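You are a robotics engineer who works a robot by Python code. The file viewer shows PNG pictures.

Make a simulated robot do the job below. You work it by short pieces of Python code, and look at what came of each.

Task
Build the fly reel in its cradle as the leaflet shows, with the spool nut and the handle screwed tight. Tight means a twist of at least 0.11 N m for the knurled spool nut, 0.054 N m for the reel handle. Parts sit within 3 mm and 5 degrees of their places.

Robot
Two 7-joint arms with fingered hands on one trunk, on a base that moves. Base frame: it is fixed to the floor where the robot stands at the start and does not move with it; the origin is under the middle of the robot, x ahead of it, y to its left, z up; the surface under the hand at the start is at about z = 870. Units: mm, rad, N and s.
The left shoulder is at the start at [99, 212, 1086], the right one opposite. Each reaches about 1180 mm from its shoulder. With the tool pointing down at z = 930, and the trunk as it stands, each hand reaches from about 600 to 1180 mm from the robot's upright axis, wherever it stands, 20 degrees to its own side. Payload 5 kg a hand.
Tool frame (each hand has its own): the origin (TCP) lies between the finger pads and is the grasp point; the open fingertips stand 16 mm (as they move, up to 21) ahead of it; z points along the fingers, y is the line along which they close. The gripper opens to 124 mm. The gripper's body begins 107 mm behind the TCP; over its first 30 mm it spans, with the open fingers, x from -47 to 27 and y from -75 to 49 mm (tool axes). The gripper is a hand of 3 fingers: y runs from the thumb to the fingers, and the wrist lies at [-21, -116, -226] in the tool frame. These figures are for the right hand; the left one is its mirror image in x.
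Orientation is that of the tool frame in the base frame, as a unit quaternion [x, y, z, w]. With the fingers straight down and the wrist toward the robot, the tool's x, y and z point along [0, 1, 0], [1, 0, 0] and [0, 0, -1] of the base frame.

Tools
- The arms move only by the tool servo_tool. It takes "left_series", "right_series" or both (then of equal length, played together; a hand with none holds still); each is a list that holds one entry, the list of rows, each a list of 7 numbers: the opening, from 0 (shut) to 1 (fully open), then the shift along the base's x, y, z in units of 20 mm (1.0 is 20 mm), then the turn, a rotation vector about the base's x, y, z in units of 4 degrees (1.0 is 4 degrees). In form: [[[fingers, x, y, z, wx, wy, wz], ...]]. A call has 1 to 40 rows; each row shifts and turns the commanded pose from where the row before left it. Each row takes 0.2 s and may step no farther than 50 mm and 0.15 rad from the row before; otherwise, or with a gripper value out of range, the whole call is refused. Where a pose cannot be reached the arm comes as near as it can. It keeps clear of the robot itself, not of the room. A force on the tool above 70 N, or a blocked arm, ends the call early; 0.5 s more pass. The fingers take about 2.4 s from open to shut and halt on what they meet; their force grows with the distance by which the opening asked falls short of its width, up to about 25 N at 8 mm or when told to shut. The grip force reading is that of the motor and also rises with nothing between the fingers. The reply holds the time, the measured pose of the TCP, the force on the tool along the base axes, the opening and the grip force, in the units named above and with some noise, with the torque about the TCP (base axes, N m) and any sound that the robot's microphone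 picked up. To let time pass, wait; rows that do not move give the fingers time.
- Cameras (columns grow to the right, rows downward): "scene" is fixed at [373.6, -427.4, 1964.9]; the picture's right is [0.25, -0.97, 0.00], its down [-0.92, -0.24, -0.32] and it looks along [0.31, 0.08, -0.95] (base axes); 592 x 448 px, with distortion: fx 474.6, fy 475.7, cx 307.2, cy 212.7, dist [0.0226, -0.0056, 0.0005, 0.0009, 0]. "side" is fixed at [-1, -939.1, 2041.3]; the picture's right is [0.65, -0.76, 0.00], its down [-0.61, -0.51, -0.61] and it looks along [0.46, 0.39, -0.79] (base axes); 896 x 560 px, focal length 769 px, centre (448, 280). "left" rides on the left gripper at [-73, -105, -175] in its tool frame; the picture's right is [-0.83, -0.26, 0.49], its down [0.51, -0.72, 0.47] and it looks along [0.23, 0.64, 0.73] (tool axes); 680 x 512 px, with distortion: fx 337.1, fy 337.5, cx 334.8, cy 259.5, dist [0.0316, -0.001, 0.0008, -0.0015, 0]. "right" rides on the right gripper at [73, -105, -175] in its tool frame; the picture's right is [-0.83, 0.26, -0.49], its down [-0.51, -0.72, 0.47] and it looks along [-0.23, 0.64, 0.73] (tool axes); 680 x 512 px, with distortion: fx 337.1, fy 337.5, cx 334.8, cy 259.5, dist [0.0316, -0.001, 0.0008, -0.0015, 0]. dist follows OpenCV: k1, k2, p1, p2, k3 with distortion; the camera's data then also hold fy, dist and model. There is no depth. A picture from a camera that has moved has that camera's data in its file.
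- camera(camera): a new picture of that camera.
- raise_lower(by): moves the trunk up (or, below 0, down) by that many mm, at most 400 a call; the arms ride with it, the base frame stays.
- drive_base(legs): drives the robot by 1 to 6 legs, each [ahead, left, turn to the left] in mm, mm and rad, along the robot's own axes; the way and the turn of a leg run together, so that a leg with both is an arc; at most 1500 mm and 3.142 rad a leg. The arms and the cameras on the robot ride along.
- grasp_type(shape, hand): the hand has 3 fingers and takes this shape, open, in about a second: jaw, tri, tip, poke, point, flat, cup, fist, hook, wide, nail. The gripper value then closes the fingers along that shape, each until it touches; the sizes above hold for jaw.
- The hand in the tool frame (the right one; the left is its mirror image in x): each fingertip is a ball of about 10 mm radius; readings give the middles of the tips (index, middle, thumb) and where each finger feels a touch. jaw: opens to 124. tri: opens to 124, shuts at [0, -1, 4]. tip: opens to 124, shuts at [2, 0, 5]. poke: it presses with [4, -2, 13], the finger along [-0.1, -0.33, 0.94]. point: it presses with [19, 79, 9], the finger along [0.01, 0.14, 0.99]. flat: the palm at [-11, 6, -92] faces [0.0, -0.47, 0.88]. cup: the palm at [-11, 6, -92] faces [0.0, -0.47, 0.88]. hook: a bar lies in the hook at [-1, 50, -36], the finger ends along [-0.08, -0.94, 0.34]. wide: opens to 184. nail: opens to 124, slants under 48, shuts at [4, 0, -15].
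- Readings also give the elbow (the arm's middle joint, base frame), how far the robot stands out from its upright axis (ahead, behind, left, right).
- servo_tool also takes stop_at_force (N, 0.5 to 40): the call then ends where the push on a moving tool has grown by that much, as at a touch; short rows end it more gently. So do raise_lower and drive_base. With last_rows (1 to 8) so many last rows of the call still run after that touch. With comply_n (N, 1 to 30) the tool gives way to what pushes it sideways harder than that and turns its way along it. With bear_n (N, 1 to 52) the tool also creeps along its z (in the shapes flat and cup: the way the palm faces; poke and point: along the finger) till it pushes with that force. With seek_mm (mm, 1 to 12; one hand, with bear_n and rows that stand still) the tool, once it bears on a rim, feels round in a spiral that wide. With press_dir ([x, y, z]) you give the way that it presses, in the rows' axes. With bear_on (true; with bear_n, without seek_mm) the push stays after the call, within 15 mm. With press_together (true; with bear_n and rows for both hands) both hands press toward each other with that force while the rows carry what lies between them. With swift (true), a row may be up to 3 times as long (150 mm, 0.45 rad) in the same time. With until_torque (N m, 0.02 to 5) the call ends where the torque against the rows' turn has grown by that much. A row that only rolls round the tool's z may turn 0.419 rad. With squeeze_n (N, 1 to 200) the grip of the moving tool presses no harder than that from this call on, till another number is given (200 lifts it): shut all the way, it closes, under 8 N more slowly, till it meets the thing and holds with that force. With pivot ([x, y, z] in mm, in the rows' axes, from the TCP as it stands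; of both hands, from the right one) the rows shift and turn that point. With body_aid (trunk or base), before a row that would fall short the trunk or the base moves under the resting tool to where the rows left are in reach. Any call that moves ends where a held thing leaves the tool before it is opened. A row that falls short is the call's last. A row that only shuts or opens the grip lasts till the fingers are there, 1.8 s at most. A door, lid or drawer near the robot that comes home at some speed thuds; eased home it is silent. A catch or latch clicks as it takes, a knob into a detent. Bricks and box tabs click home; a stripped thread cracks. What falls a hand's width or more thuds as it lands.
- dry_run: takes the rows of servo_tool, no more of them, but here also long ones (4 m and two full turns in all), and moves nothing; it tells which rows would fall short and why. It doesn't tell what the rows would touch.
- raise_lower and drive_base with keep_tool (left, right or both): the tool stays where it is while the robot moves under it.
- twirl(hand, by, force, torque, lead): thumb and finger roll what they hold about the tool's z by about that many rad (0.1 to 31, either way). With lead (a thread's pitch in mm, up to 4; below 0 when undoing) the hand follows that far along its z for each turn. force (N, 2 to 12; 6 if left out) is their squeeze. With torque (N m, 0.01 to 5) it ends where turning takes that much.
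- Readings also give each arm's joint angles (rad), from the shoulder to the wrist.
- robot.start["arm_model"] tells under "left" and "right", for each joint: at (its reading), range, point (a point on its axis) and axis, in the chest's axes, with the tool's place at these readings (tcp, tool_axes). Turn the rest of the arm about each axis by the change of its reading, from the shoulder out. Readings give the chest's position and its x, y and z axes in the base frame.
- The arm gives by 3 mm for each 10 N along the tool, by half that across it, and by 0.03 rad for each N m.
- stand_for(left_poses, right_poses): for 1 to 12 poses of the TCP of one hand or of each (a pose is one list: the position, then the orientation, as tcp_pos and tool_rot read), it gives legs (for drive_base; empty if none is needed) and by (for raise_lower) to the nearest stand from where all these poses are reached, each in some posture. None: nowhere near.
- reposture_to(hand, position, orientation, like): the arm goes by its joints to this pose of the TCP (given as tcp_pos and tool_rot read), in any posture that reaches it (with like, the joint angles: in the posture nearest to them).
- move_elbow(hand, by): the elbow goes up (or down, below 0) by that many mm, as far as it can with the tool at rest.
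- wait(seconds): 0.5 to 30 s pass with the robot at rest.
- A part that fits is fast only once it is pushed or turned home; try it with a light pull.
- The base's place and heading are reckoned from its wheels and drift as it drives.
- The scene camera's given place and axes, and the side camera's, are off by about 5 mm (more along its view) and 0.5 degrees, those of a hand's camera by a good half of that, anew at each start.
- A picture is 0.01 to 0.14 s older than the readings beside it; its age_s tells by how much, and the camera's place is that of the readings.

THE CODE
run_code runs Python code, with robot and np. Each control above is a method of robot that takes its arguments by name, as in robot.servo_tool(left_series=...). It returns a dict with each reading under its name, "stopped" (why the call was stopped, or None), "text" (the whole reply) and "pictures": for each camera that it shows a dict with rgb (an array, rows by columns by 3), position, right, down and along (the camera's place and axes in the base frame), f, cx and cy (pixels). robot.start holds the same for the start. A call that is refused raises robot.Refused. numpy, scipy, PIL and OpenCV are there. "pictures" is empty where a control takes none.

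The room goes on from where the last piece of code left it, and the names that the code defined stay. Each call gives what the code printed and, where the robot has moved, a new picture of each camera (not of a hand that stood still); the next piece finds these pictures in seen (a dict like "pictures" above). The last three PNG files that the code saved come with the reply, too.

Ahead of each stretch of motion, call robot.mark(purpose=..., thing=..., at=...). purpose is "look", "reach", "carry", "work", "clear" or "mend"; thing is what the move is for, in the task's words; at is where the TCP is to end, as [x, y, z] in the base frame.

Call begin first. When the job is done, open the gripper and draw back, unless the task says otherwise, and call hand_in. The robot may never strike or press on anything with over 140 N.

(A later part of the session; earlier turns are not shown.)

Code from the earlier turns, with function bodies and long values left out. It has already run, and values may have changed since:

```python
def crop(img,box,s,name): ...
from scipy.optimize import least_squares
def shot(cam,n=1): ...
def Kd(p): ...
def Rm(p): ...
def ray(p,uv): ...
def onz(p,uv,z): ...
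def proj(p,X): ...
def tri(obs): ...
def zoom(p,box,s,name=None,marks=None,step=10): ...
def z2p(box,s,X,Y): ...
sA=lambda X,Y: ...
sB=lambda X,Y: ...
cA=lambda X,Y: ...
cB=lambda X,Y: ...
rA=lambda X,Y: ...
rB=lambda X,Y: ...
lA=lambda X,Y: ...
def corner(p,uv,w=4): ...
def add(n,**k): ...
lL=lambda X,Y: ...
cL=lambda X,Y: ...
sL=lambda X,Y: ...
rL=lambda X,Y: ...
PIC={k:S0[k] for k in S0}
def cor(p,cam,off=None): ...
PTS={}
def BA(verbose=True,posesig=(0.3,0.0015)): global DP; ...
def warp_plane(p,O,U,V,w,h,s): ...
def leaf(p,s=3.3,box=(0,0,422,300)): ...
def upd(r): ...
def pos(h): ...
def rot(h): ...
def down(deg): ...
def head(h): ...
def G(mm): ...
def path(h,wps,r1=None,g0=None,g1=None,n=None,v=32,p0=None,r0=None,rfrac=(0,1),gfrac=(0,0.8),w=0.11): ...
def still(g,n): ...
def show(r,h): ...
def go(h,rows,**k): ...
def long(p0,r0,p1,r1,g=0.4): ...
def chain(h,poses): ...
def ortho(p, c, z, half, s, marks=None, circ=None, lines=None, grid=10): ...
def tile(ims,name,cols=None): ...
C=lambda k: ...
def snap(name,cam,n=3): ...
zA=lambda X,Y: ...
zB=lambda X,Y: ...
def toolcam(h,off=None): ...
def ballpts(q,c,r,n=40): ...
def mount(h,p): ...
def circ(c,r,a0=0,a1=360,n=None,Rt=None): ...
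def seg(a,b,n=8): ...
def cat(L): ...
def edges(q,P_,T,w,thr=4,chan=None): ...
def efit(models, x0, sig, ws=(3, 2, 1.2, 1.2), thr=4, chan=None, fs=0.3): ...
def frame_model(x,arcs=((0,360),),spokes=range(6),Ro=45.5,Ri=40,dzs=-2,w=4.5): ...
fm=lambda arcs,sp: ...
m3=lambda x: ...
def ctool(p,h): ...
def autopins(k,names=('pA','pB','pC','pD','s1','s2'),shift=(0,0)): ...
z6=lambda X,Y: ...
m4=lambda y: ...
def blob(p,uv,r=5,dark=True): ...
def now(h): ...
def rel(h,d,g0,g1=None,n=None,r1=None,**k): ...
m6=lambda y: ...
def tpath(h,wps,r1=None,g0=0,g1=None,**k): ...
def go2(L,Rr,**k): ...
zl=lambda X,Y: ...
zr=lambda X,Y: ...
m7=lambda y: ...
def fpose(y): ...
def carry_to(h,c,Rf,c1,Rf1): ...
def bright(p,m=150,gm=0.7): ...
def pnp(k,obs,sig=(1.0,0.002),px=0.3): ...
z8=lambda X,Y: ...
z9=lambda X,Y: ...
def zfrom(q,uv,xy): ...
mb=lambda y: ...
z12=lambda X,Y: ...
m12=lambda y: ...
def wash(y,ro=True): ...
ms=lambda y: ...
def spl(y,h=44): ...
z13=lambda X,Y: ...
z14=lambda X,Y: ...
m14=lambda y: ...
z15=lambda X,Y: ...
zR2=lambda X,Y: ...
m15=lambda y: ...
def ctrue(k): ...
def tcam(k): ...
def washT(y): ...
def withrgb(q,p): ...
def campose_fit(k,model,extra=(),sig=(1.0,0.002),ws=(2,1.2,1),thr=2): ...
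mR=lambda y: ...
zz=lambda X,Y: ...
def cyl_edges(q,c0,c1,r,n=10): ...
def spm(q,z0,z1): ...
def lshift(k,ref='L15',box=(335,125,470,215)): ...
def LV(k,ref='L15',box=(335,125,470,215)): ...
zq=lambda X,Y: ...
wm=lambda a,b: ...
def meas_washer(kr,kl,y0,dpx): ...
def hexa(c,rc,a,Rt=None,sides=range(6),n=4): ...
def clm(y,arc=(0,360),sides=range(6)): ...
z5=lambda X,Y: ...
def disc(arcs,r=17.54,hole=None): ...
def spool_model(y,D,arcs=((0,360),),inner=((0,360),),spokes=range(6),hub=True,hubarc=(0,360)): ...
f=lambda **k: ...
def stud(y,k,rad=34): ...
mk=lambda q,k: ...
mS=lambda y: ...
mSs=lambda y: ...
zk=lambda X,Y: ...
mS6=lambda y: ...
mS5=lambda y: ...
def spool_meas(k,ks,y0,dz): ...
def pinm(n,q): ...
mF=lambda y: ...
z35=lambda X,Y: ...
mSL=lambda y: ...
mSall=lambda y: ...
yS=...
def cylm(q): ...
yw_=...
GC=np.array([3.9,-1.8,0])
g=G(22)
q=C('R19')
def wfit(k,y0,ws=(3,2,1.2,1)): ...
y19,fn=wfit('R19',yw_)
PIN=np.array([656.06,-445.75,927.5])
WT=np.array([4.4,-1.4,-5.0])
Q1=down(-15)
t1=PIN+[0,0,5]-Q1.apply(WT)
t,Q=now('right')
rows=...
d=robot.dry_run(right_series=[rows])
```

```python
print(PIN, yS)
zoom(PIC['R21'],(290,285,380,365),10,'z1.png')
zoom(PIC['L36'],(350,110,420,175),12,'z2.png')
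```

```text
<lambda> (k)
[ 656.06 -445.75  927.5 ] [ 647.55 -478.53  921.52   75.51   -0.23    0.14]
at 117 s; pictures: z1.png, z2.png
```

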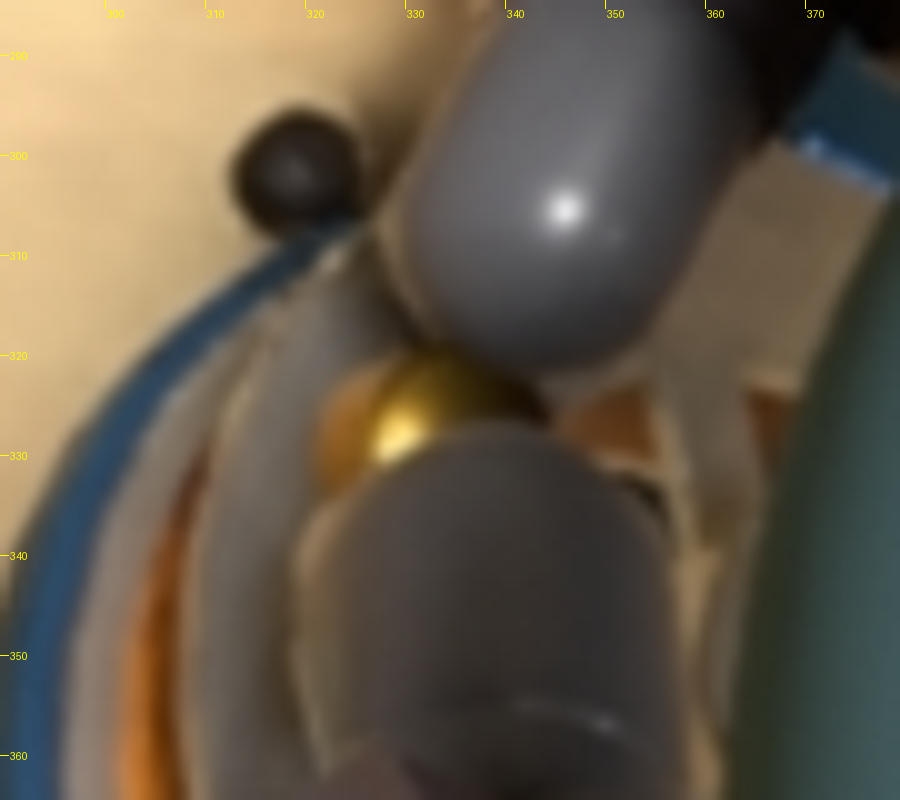

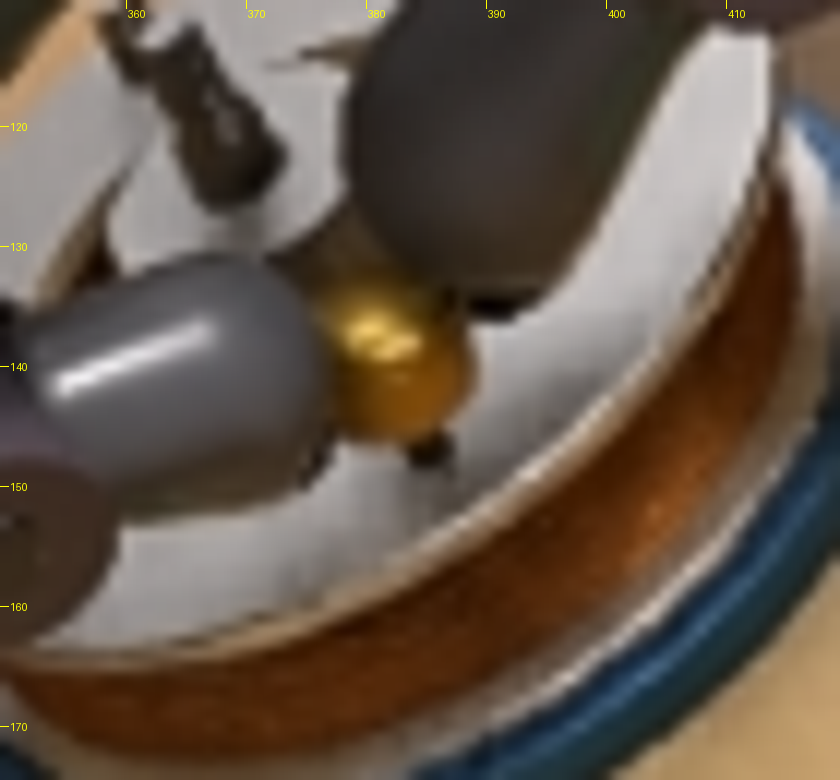

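```python
zoom(PIC['R21'],(200,230,480,480),4,'z1.png')
zoom(PIC['L36'],(280,60,480,240),5,'z2.png')
zoom(PIC['L35'],(280,60,480,240),5,'z3.png')
print(lshift('L36','L35',(335,178,470,225)))
```

```text
[ 0.21 -0.88]
at 117 s; pictures: z1.png, z2.png, z3.png
```

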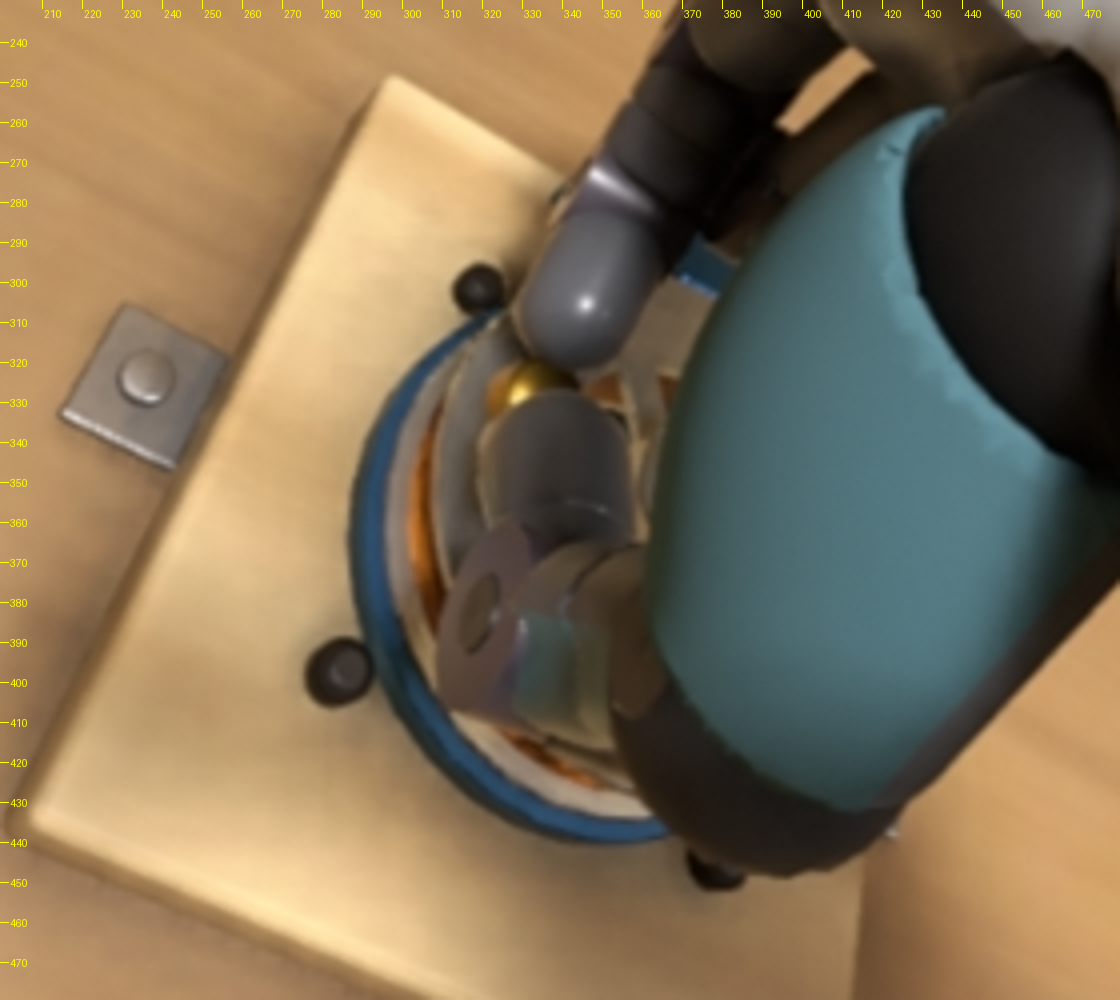

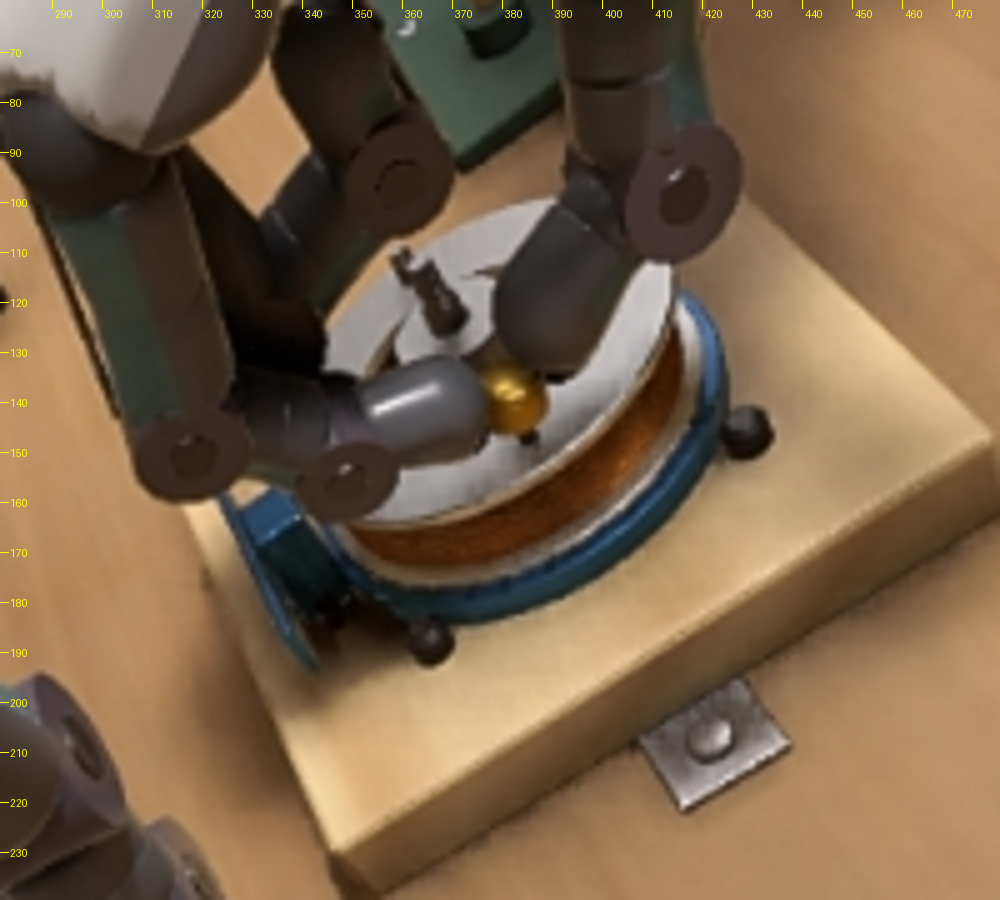

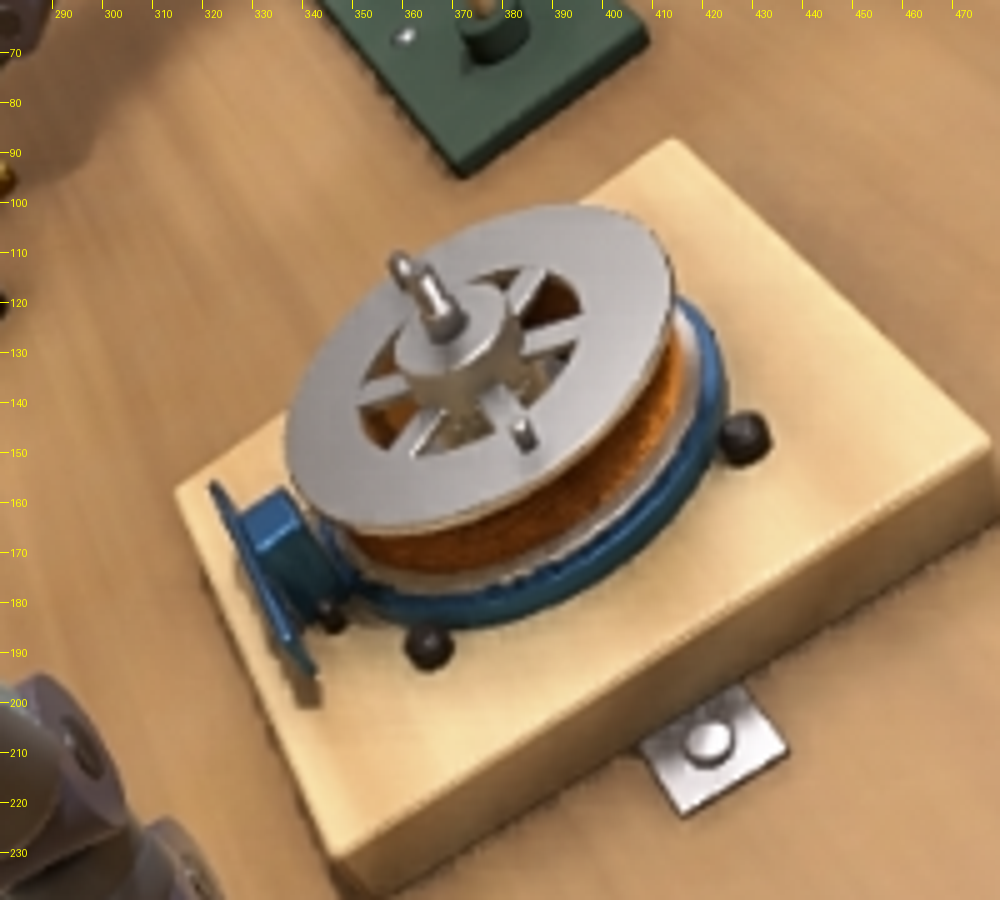

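```python
for n in ('pA','pC','tabL','cBL','cFL','pD'): print(n,proj(C('R21'),PTS[n]))
pnp('R21',[('pA',(319.0,301.8)),('pC',(284.5,397.3)),('tabL',(236,323.6))])
for n in ('pA','pC','tabL','cBL','cFL','pD'): print(n,proj(C('R21'),PTS[n]))
print(ctrue('R21')[0])
qL=LV('L36','L35',(335,178,470,225)); qR=C('R21')
def wmodel(c,r=6.15):
    P=[circ([c[0],c[1],c[2]],r,n=24)[0],circ([c[0],c[1],c[2]+4],r,n=24)[0]]
    return np.vstack(P)
pinP=np.vstack([circ([PIN[0],PIN[1],921.5],2,n=12)[0],circ(PIN,2,n=12)[0]])
zoom(qR,(305,305,355,350),18,'z1.png',marks=list(proj(qR,pinP)))
zoom(qL,(365,125,400,160),24,'z2.png',marks=list(proj(qL,pinP)))
zoom(C('L35'),(365,125,400,160),24,'z3.png',marks=list(proj(C('L35'),pinP)))
```

```text
pA [[322.28 301.75]]
pC [[288.34 397.39]]
tabL [[237.12 324.39]]
cBL [[299.34 247.45]]
cFL [[211.33 435.57]]
pD [[382.89 443.53]]
R21 dp [ 1.98 -0.1  -0.71] [-0.    0.03 -0.12] res [ 0.5 -0.1  0.3 -0.3 -1.8  0.5]
pA [[319.45 301.71]]
pC [[284.83 396.98]]
tabL [[234.24 324.12]]
cBL [[296.87 247.5 ]]
cFL [[207.53 434.85]]
pD [[379.2  443.15]]
[ 654.92 -450.04  927.04]
at 117 s; pictures: z1.png, z2.png, z3.png
```

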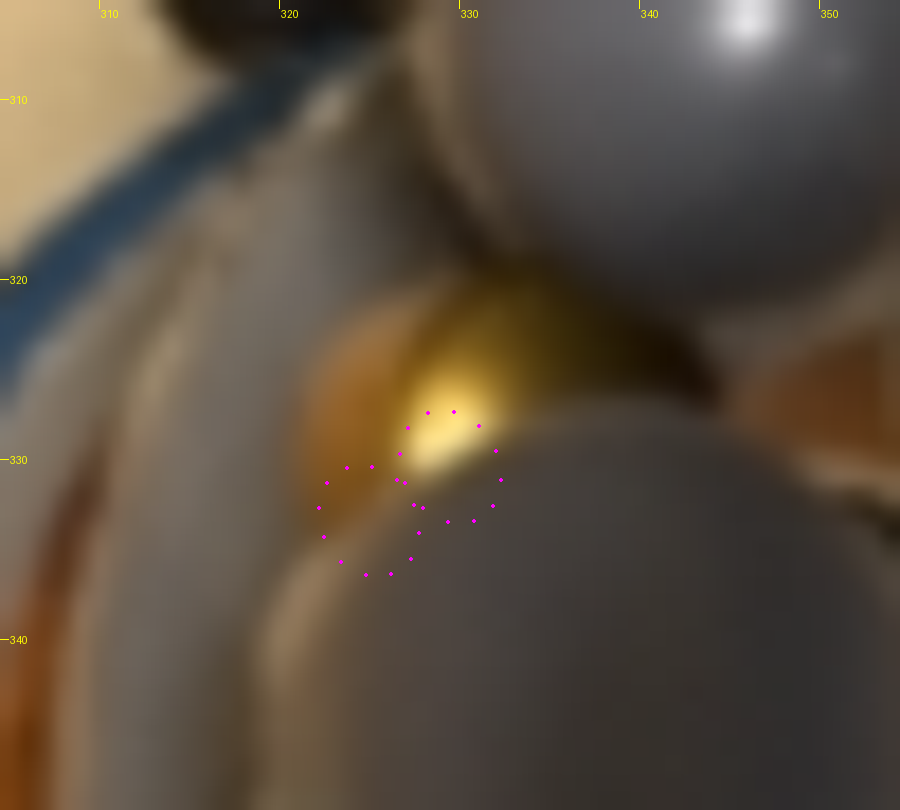

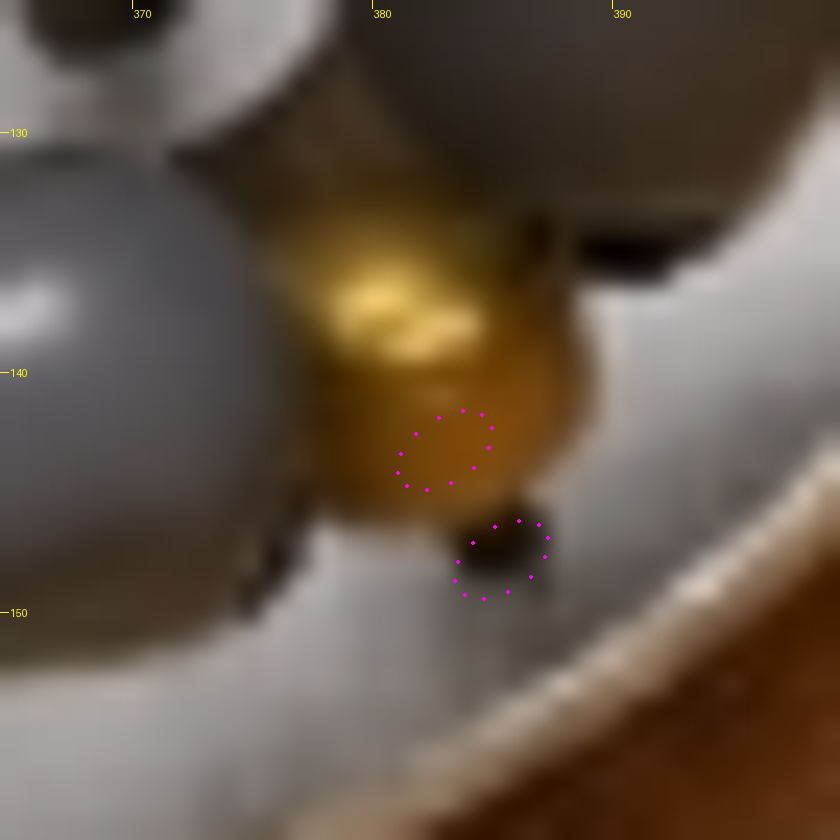

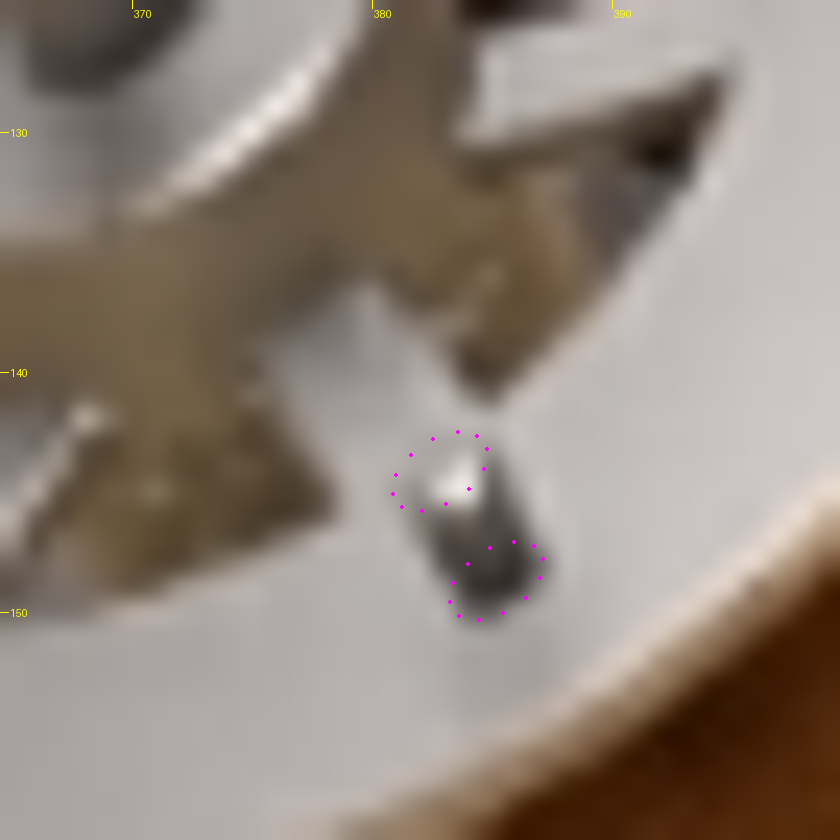

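```python
def rimfit(obs,x0,r=None,rs=0.3):
    def f(y):
        out=[]
        for q,U in obs:
            P=proj(q,circ(y[:3],y[3],n=720)[0])
            for u in U: 
                d=np.linalg.norm(P-np.array(u),axis=1);i=d.argmin()
                c=proj(q,y[:3])[0]
                out.append(d[i]*np.sign(np.linalg.norm(np.array(u)-c)-np.linalg.norm(P[i]-c)))
        return np.r_[np.array(out)/0.3,(y[3]-x0[3])/rs]
    s=least_squares(f,x0,diff_step=1e-5,x_scale=1); 
    print(s.x.round(2),'+-',np.sqrt(np.diag(np.linalg.pinv(s.jac.T@s.jac))).round(2),(s.fun*0.3).round(1)); return s.x
UL=[(378.2,146.1),(381,146.7),(386.5,144.8),(388.5,142.7),(389.3,140.3)]
UR=[(321.3,333),(320.9,329),(321.8,325),(324.5,321.8),(327,320.6)]
w=rimfit([(qL,UL),(qR,UR)],[656,-446,929,6.15])
def wm(y):
    return np.vstack([circ(y[:3],y[3],n=36)[0],circ(y[:3]+[0,0,5],y[3],n=36)[0]])
zoom(qR,(305,305,355,350),18,'z1.png',marks=list(proj(qR,wm(w))))
zoom(qL,(365,125,400,160),24,'z2.png',marks=list(proj(qL,wm(w))))
qS=withrgb(C('side'),PIC['S10']); u=proj(qS,w[:3])[0]; print(u)
zoom(qS,(u[0]-25,u[1]-25,u[0]+25,u[1]+25),16,'z3.png',marks=list(proj(qS,wm(w))))
t,Q=ctrue('R21'); print(Q.inv().apply(w[:3]-t))
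```

```text
[ 655.3  -445.05  929.17    6.24] +- [0.17 0.29 0.23 0.24] [-0.  -0.1  0.2  0.1 -0.2  0.2 -0.1 -0.2 -0.1  0.2  0.1]
[470.7  298.41]
[ 4.93 -0.93 -2.11]
at 117 s; pictures: z1.png, z2.png, z3.png
```

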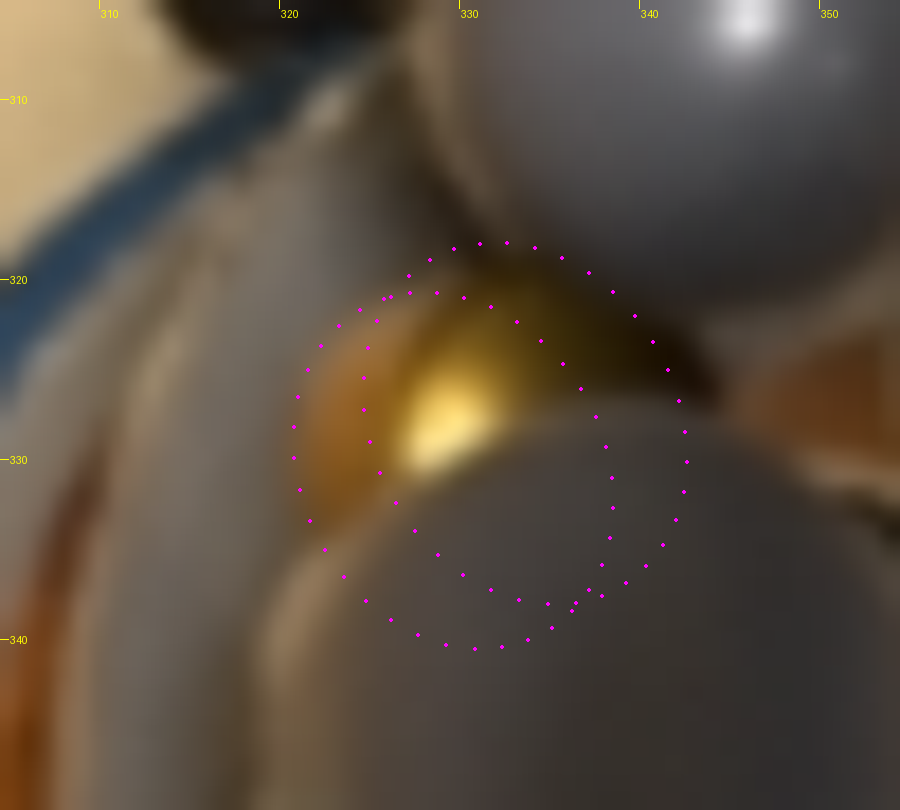

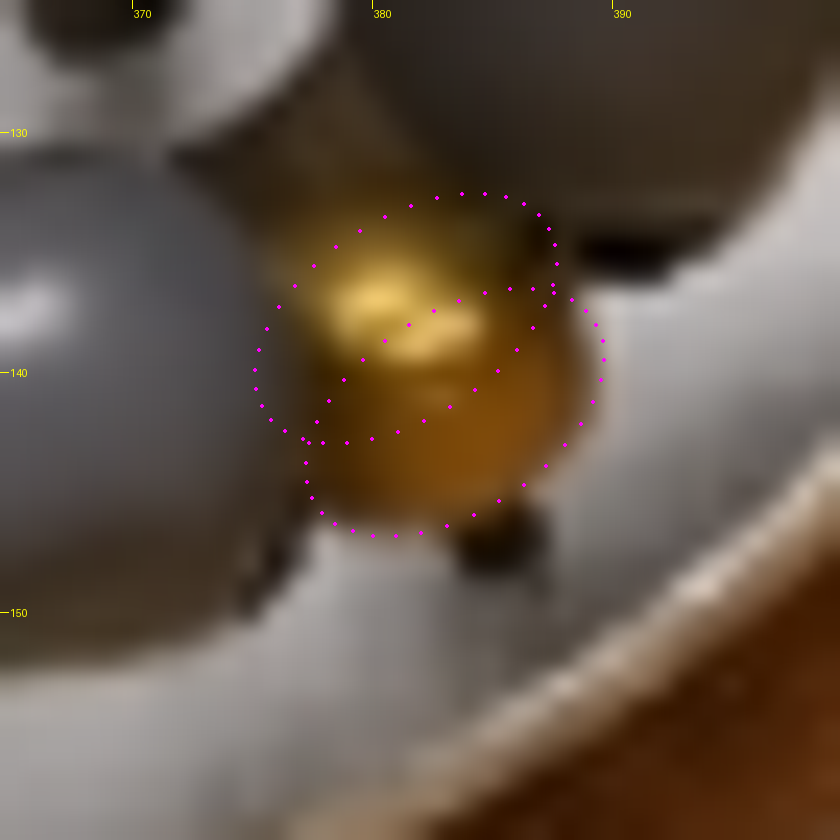

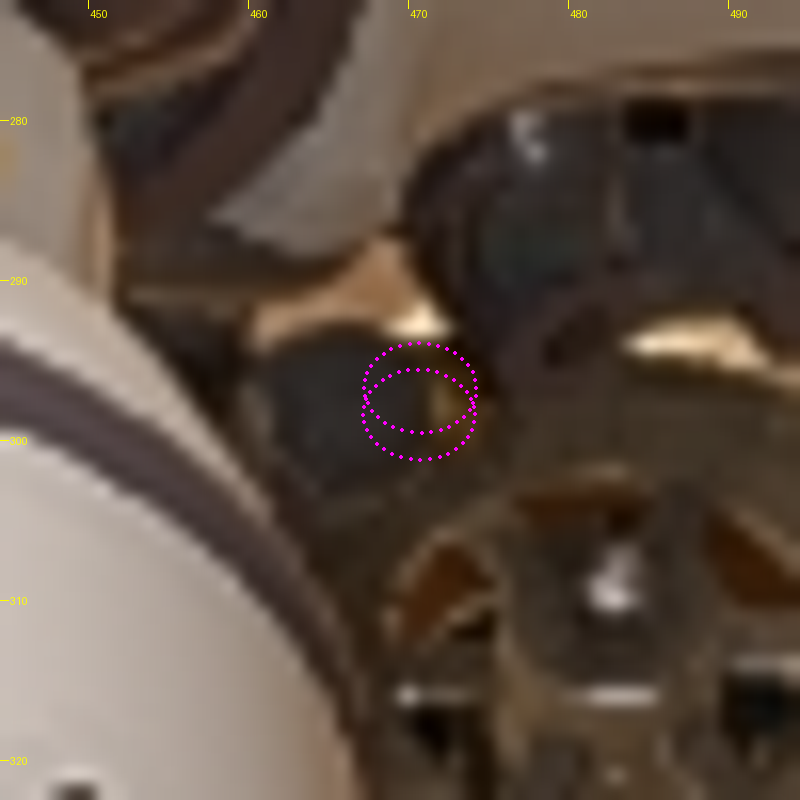

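```python
robot.mark(purpose="carry",thing="counterweight onto the short pin",at=[656.0,-450.7,918.5])
rows=[[0,0.75/20,-0.7/20,0,0,0,0]]+[[0,0,0,0,0,0,0]]+[[0,0,0,-1.0/20,0,0,0]]*10
r=go('right',rows,stop_at_force=3)
print(r['text'][:1500])
snap('R22','right',3);snap('L37','left',3)
zoom(PIC['R22'],(290,285,380,365),10,'z1.png')
zoom(PIC['L37'],(350,110,420,175),12,'z2.png')
```

```text
stopped: stopped in row 11 (right hand): the force on the tool changed by as much as was asked; the commanded pose now lies on the row's line, as far along as the tool got | t 119.3
right [ 655.5 -451.7  919.6] head -14.95 tilt [-0.21  0.27] F [0.3, 1.0, 0.9] M [0.02, 0.04, -0.02] gap 4.6 gf 5.3 tips [[6.6, 10.7, -14.7], [-11.8, -3.9, -70.6], [3.3, -15.1, -17.6]]
  > right_touch: [[4.8, 4.0, -8.5], -, [3.4, -7.2, -7.9]]
  > right joints allow a turn about the tool's z of: [2.443, -3.84]
  > stopped in row 11 (right hand): the force on the tool changed by as much as was asked; the commanded pose now lies on the row's line, as far along as the tool got
clock: 119.3
left_tcp_pos: [793.6, -308.5, 962.2]
left_tool_rot: [0.991, -0.131, 0.0, -0.004]
left_ft_force: [0.2, -0.1, -1.2]
left_moment: [0.02, -0.04, 0.02]
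left_finger_gap: 97.6
left_finger_force: 0.1
left_shape: tri
left_fingertips: [[-13.4, 56.5, 5.5], [11.9, 57.7, 4.7], [-0.1, -58.6, 3.6]]
left_joint angles: [2.276, -0.079, -1.478, 0.894, 2.073, -1.274, -0.906]
left_elbow: [570.0, 138.1, 1135.8]
right_tcp_pos: [655.5, -451.7, 919.6]
right_tool_rot: [0.793, 0.609, 0.0, -0.003]
right_ft_force: [0.3, 1.0, 0.9]
right_moment: [0.02, 0.04, -0.02]
right_finger_gap: 4.6
right_finger_force: 5.3
right_shape: nail
right_fingertips: [[6.6, 10.7, -14.7], [-11.8, -3.9, -70.6], [3.3, -15.1, -17.6]]
right_touch: [[4.8, 4.0, -8.5], -, [3.4, -7.2, -7.9]]
right_joint angles: [0.159, 1.73, 0.503, 2.15, 1.164, -1.15, 1.045]
right_elbow: [167.7, -679.5, 1163.1]
right joints allow a turn about the tool's z of: [2.443, -3.84]
trunk travel left (down, up): [-284.0, 280.0]
robot x, y, heading: [0.2, -1.3, 0.001]
stands out: [910.0, 296.0, 283.0, 769.0]
chest position: [80.8, -0.1, 1105.7]
chest axes: [[0.8116, 0.0, -0.5842], [0.0, 1.0, 0.0], [0.5842, 0.0, 0.8116]]
stopped in row 11 (right hand): the force on the tool changed by as much as was asked; the commanded pose now lies on the row's line, as far along as the tool got
at 119 s; pictures: scene, right, side, z1.png, z2.png
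```

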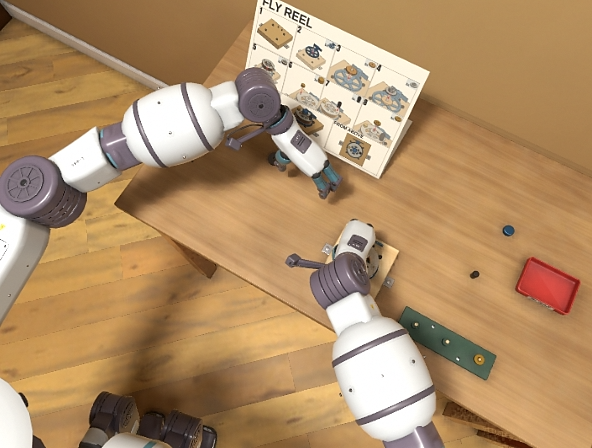

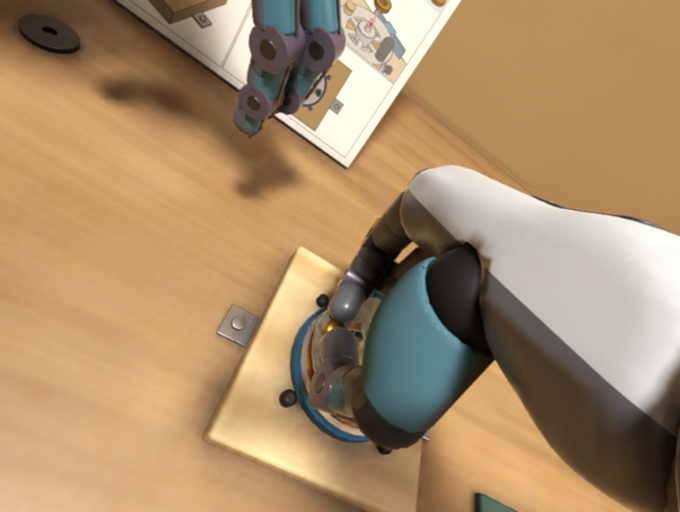

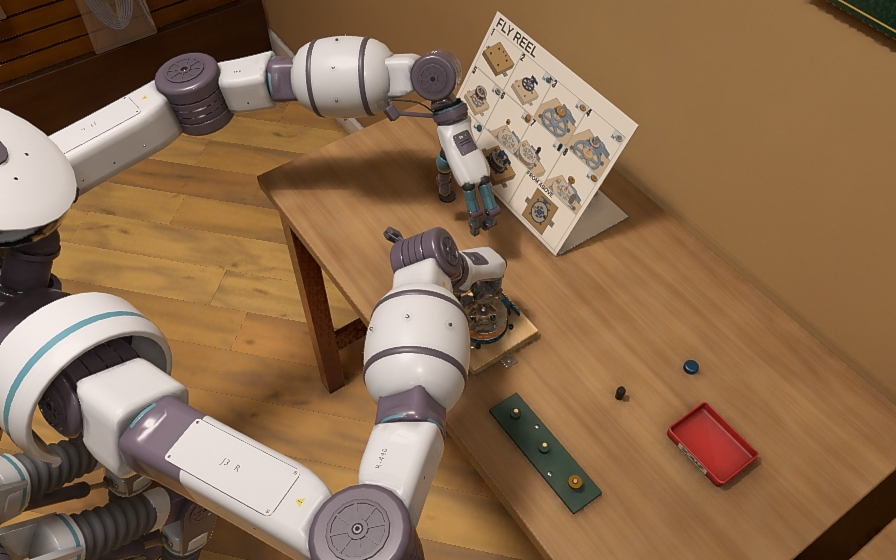

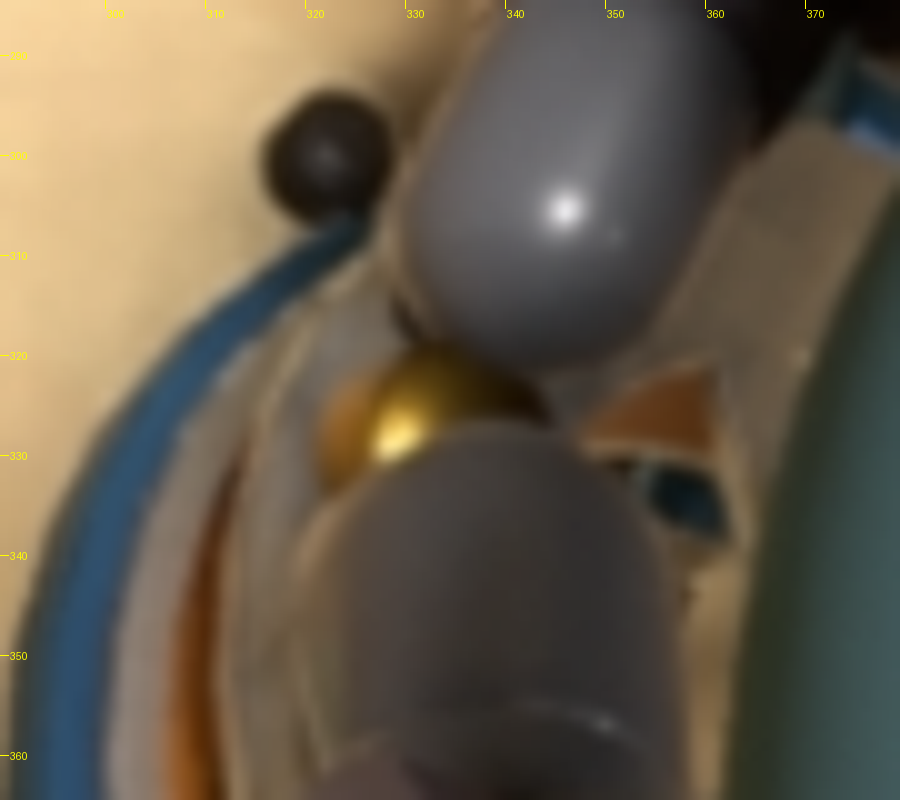

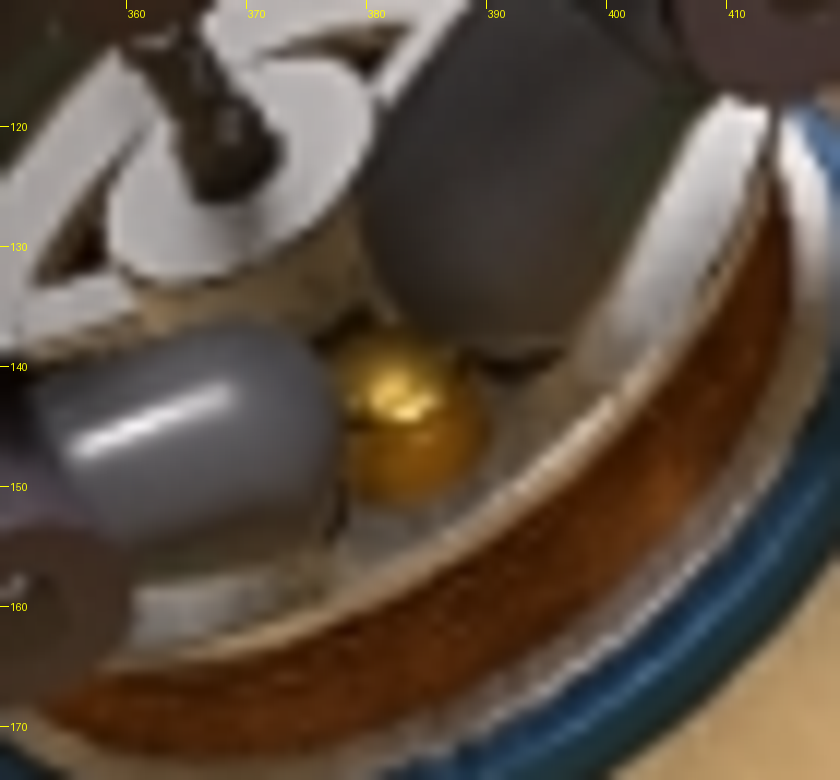

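```python
pnp('R22',[('pA',(322.3,300.2)),('pC',(288.3,397.8))])
qL=LV('L37','L35',(335,178,470,225)); qR=C('R22')
print(ctrue('R22')[0])
tgt=np.array([PIN[0],PIN[1],921.5,6.2])
zoom(qR,(305,305,355,350),18,'z1.png',marks=list(proj(qR,wm(tgt))))
zoom(qL,(365,128,400,163),24,'z2.png',marks=list(proj(qL,wm(tgt))))
zoom(PIC['R22'],(200,230,480,480),4,'z3.png')
```

```text
R22 dp [ 0.76  0.05 -0.47] [-0.01  0.09  0.05] res [ 0.4 -0.  -0.2  0. ]
[ 656.43 -450.36  920.87]
at 119 s; pictures: z1.png, z2.png, z3.png
```

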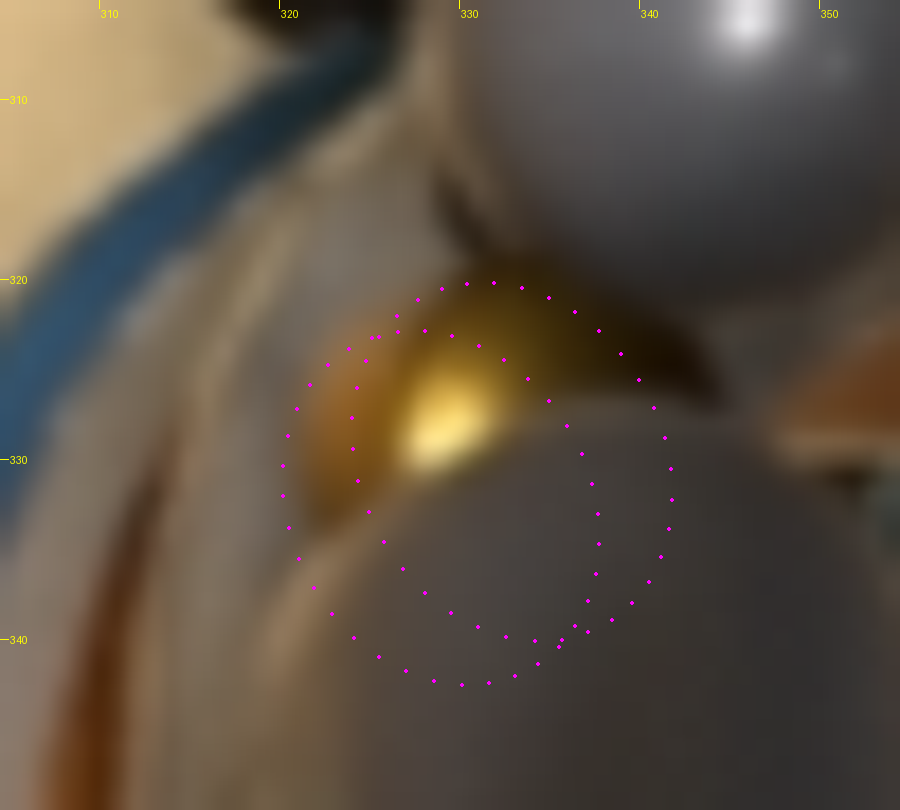

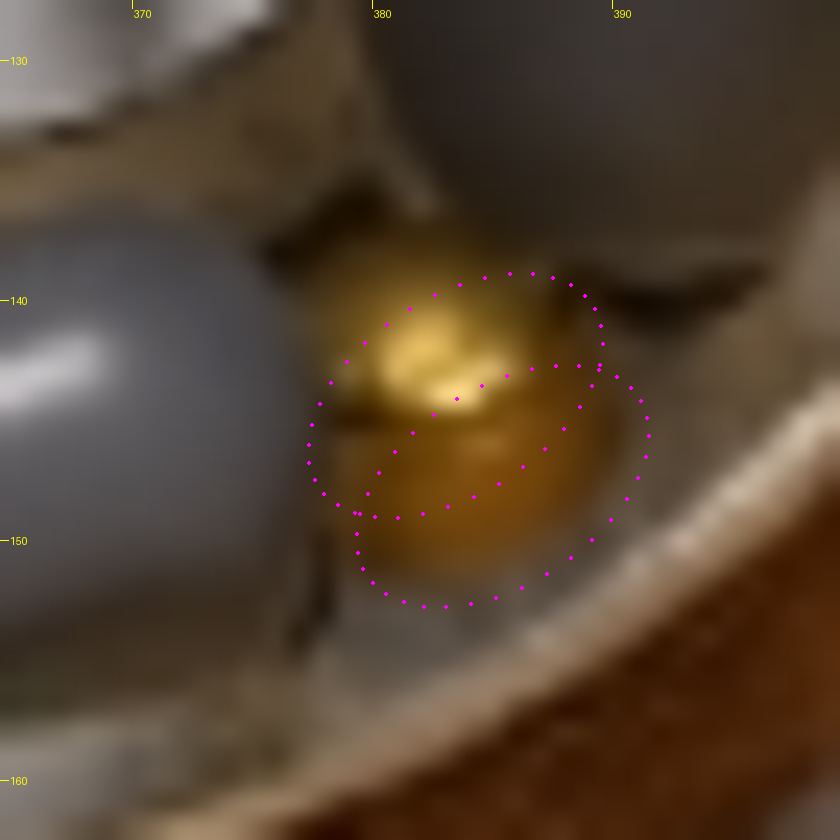

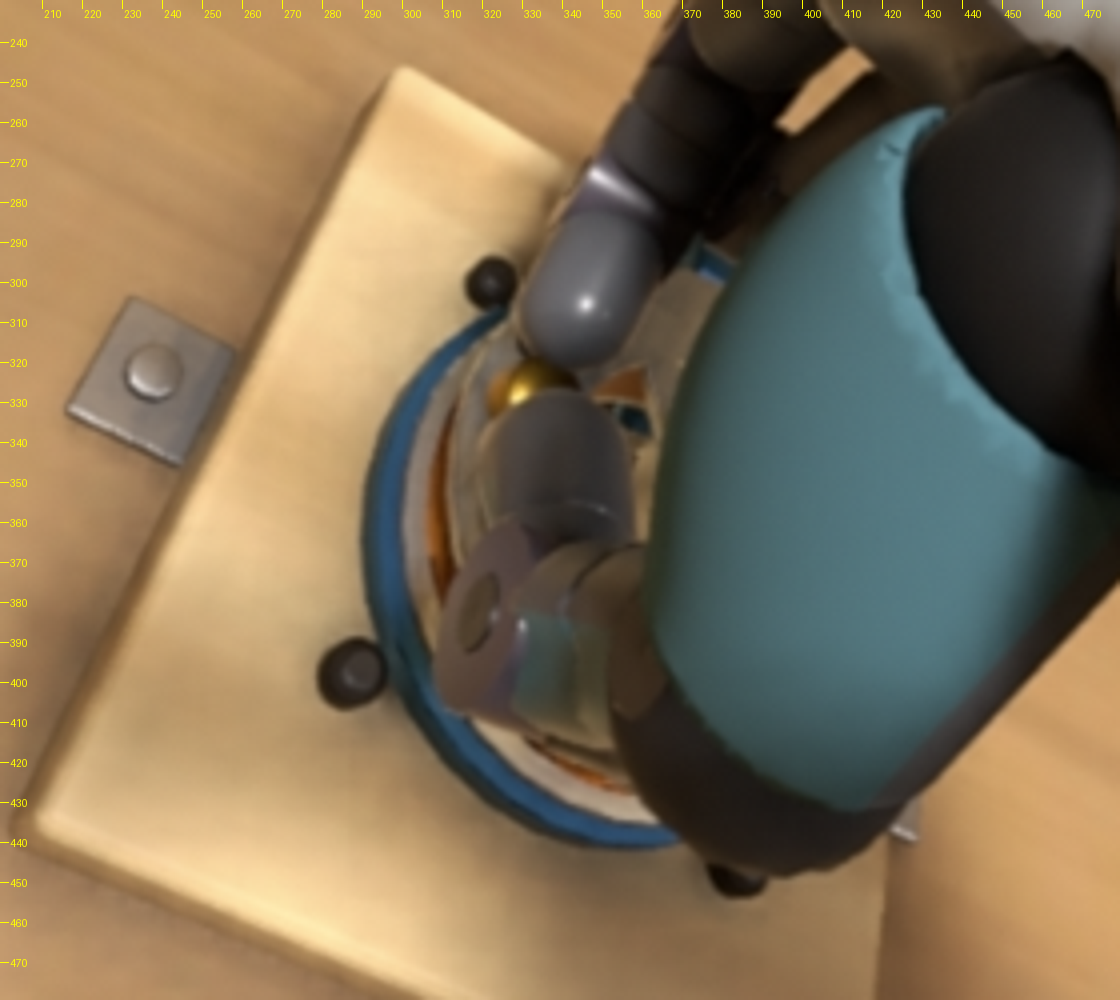

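```python
robot.mark(purpose="work",thing="press the counterweight home on its pin",at=[655.5,-451.7,917.8])
r=go('right',still(0,6),bear_n=12,squeeze_n=12)
snap('R23','right',3);snap('L38','left',3)
pnp('R23',[('pA',(323.3,299.8)),('pC',(289.3,397.9))])
qL=LV('L38','L35',(335,178,470,225)); qR=C('R23')
zoom(qR,(290,285,380,365),10,'z1.png')
zoom(qL,(365,128,400,163),24,'z2.png',marks=list(proj(qL,wm(tgt))))
```

```text
stopped: None | t 120.7
right [ 655.8 -450.8  919. ] head -14.95 tilt [0.18 0.14] F [-1.5, -0.5, 12.0] M [0.03, 0.05, -0.01] gap 5.2 gf 12.3 tips [[7.4, 11.3, -13.7], [-11.8, -3.9, -70.6], [2.0, -14.7, -17.0]]
  > left_mean force: [-0.02, 0.04, -0.03]
  > right_mean force: [-0.99, -0.01, 9.64]
  > right_touch: [[4.4, 5.2, -7.7], -, [3.7, -7.8, -8.4]]
  > right joints allow a turn about the tool's z of: [2.269, -3.84]
  > heard: snap
R23 dp [ 0.41 -0.39  0.12] [0.01 0.05 0.03] res [ 0.2  0.  -0.1 -0. ]
at 121 s; pictures: scene, side, z1.png, z2.png
```

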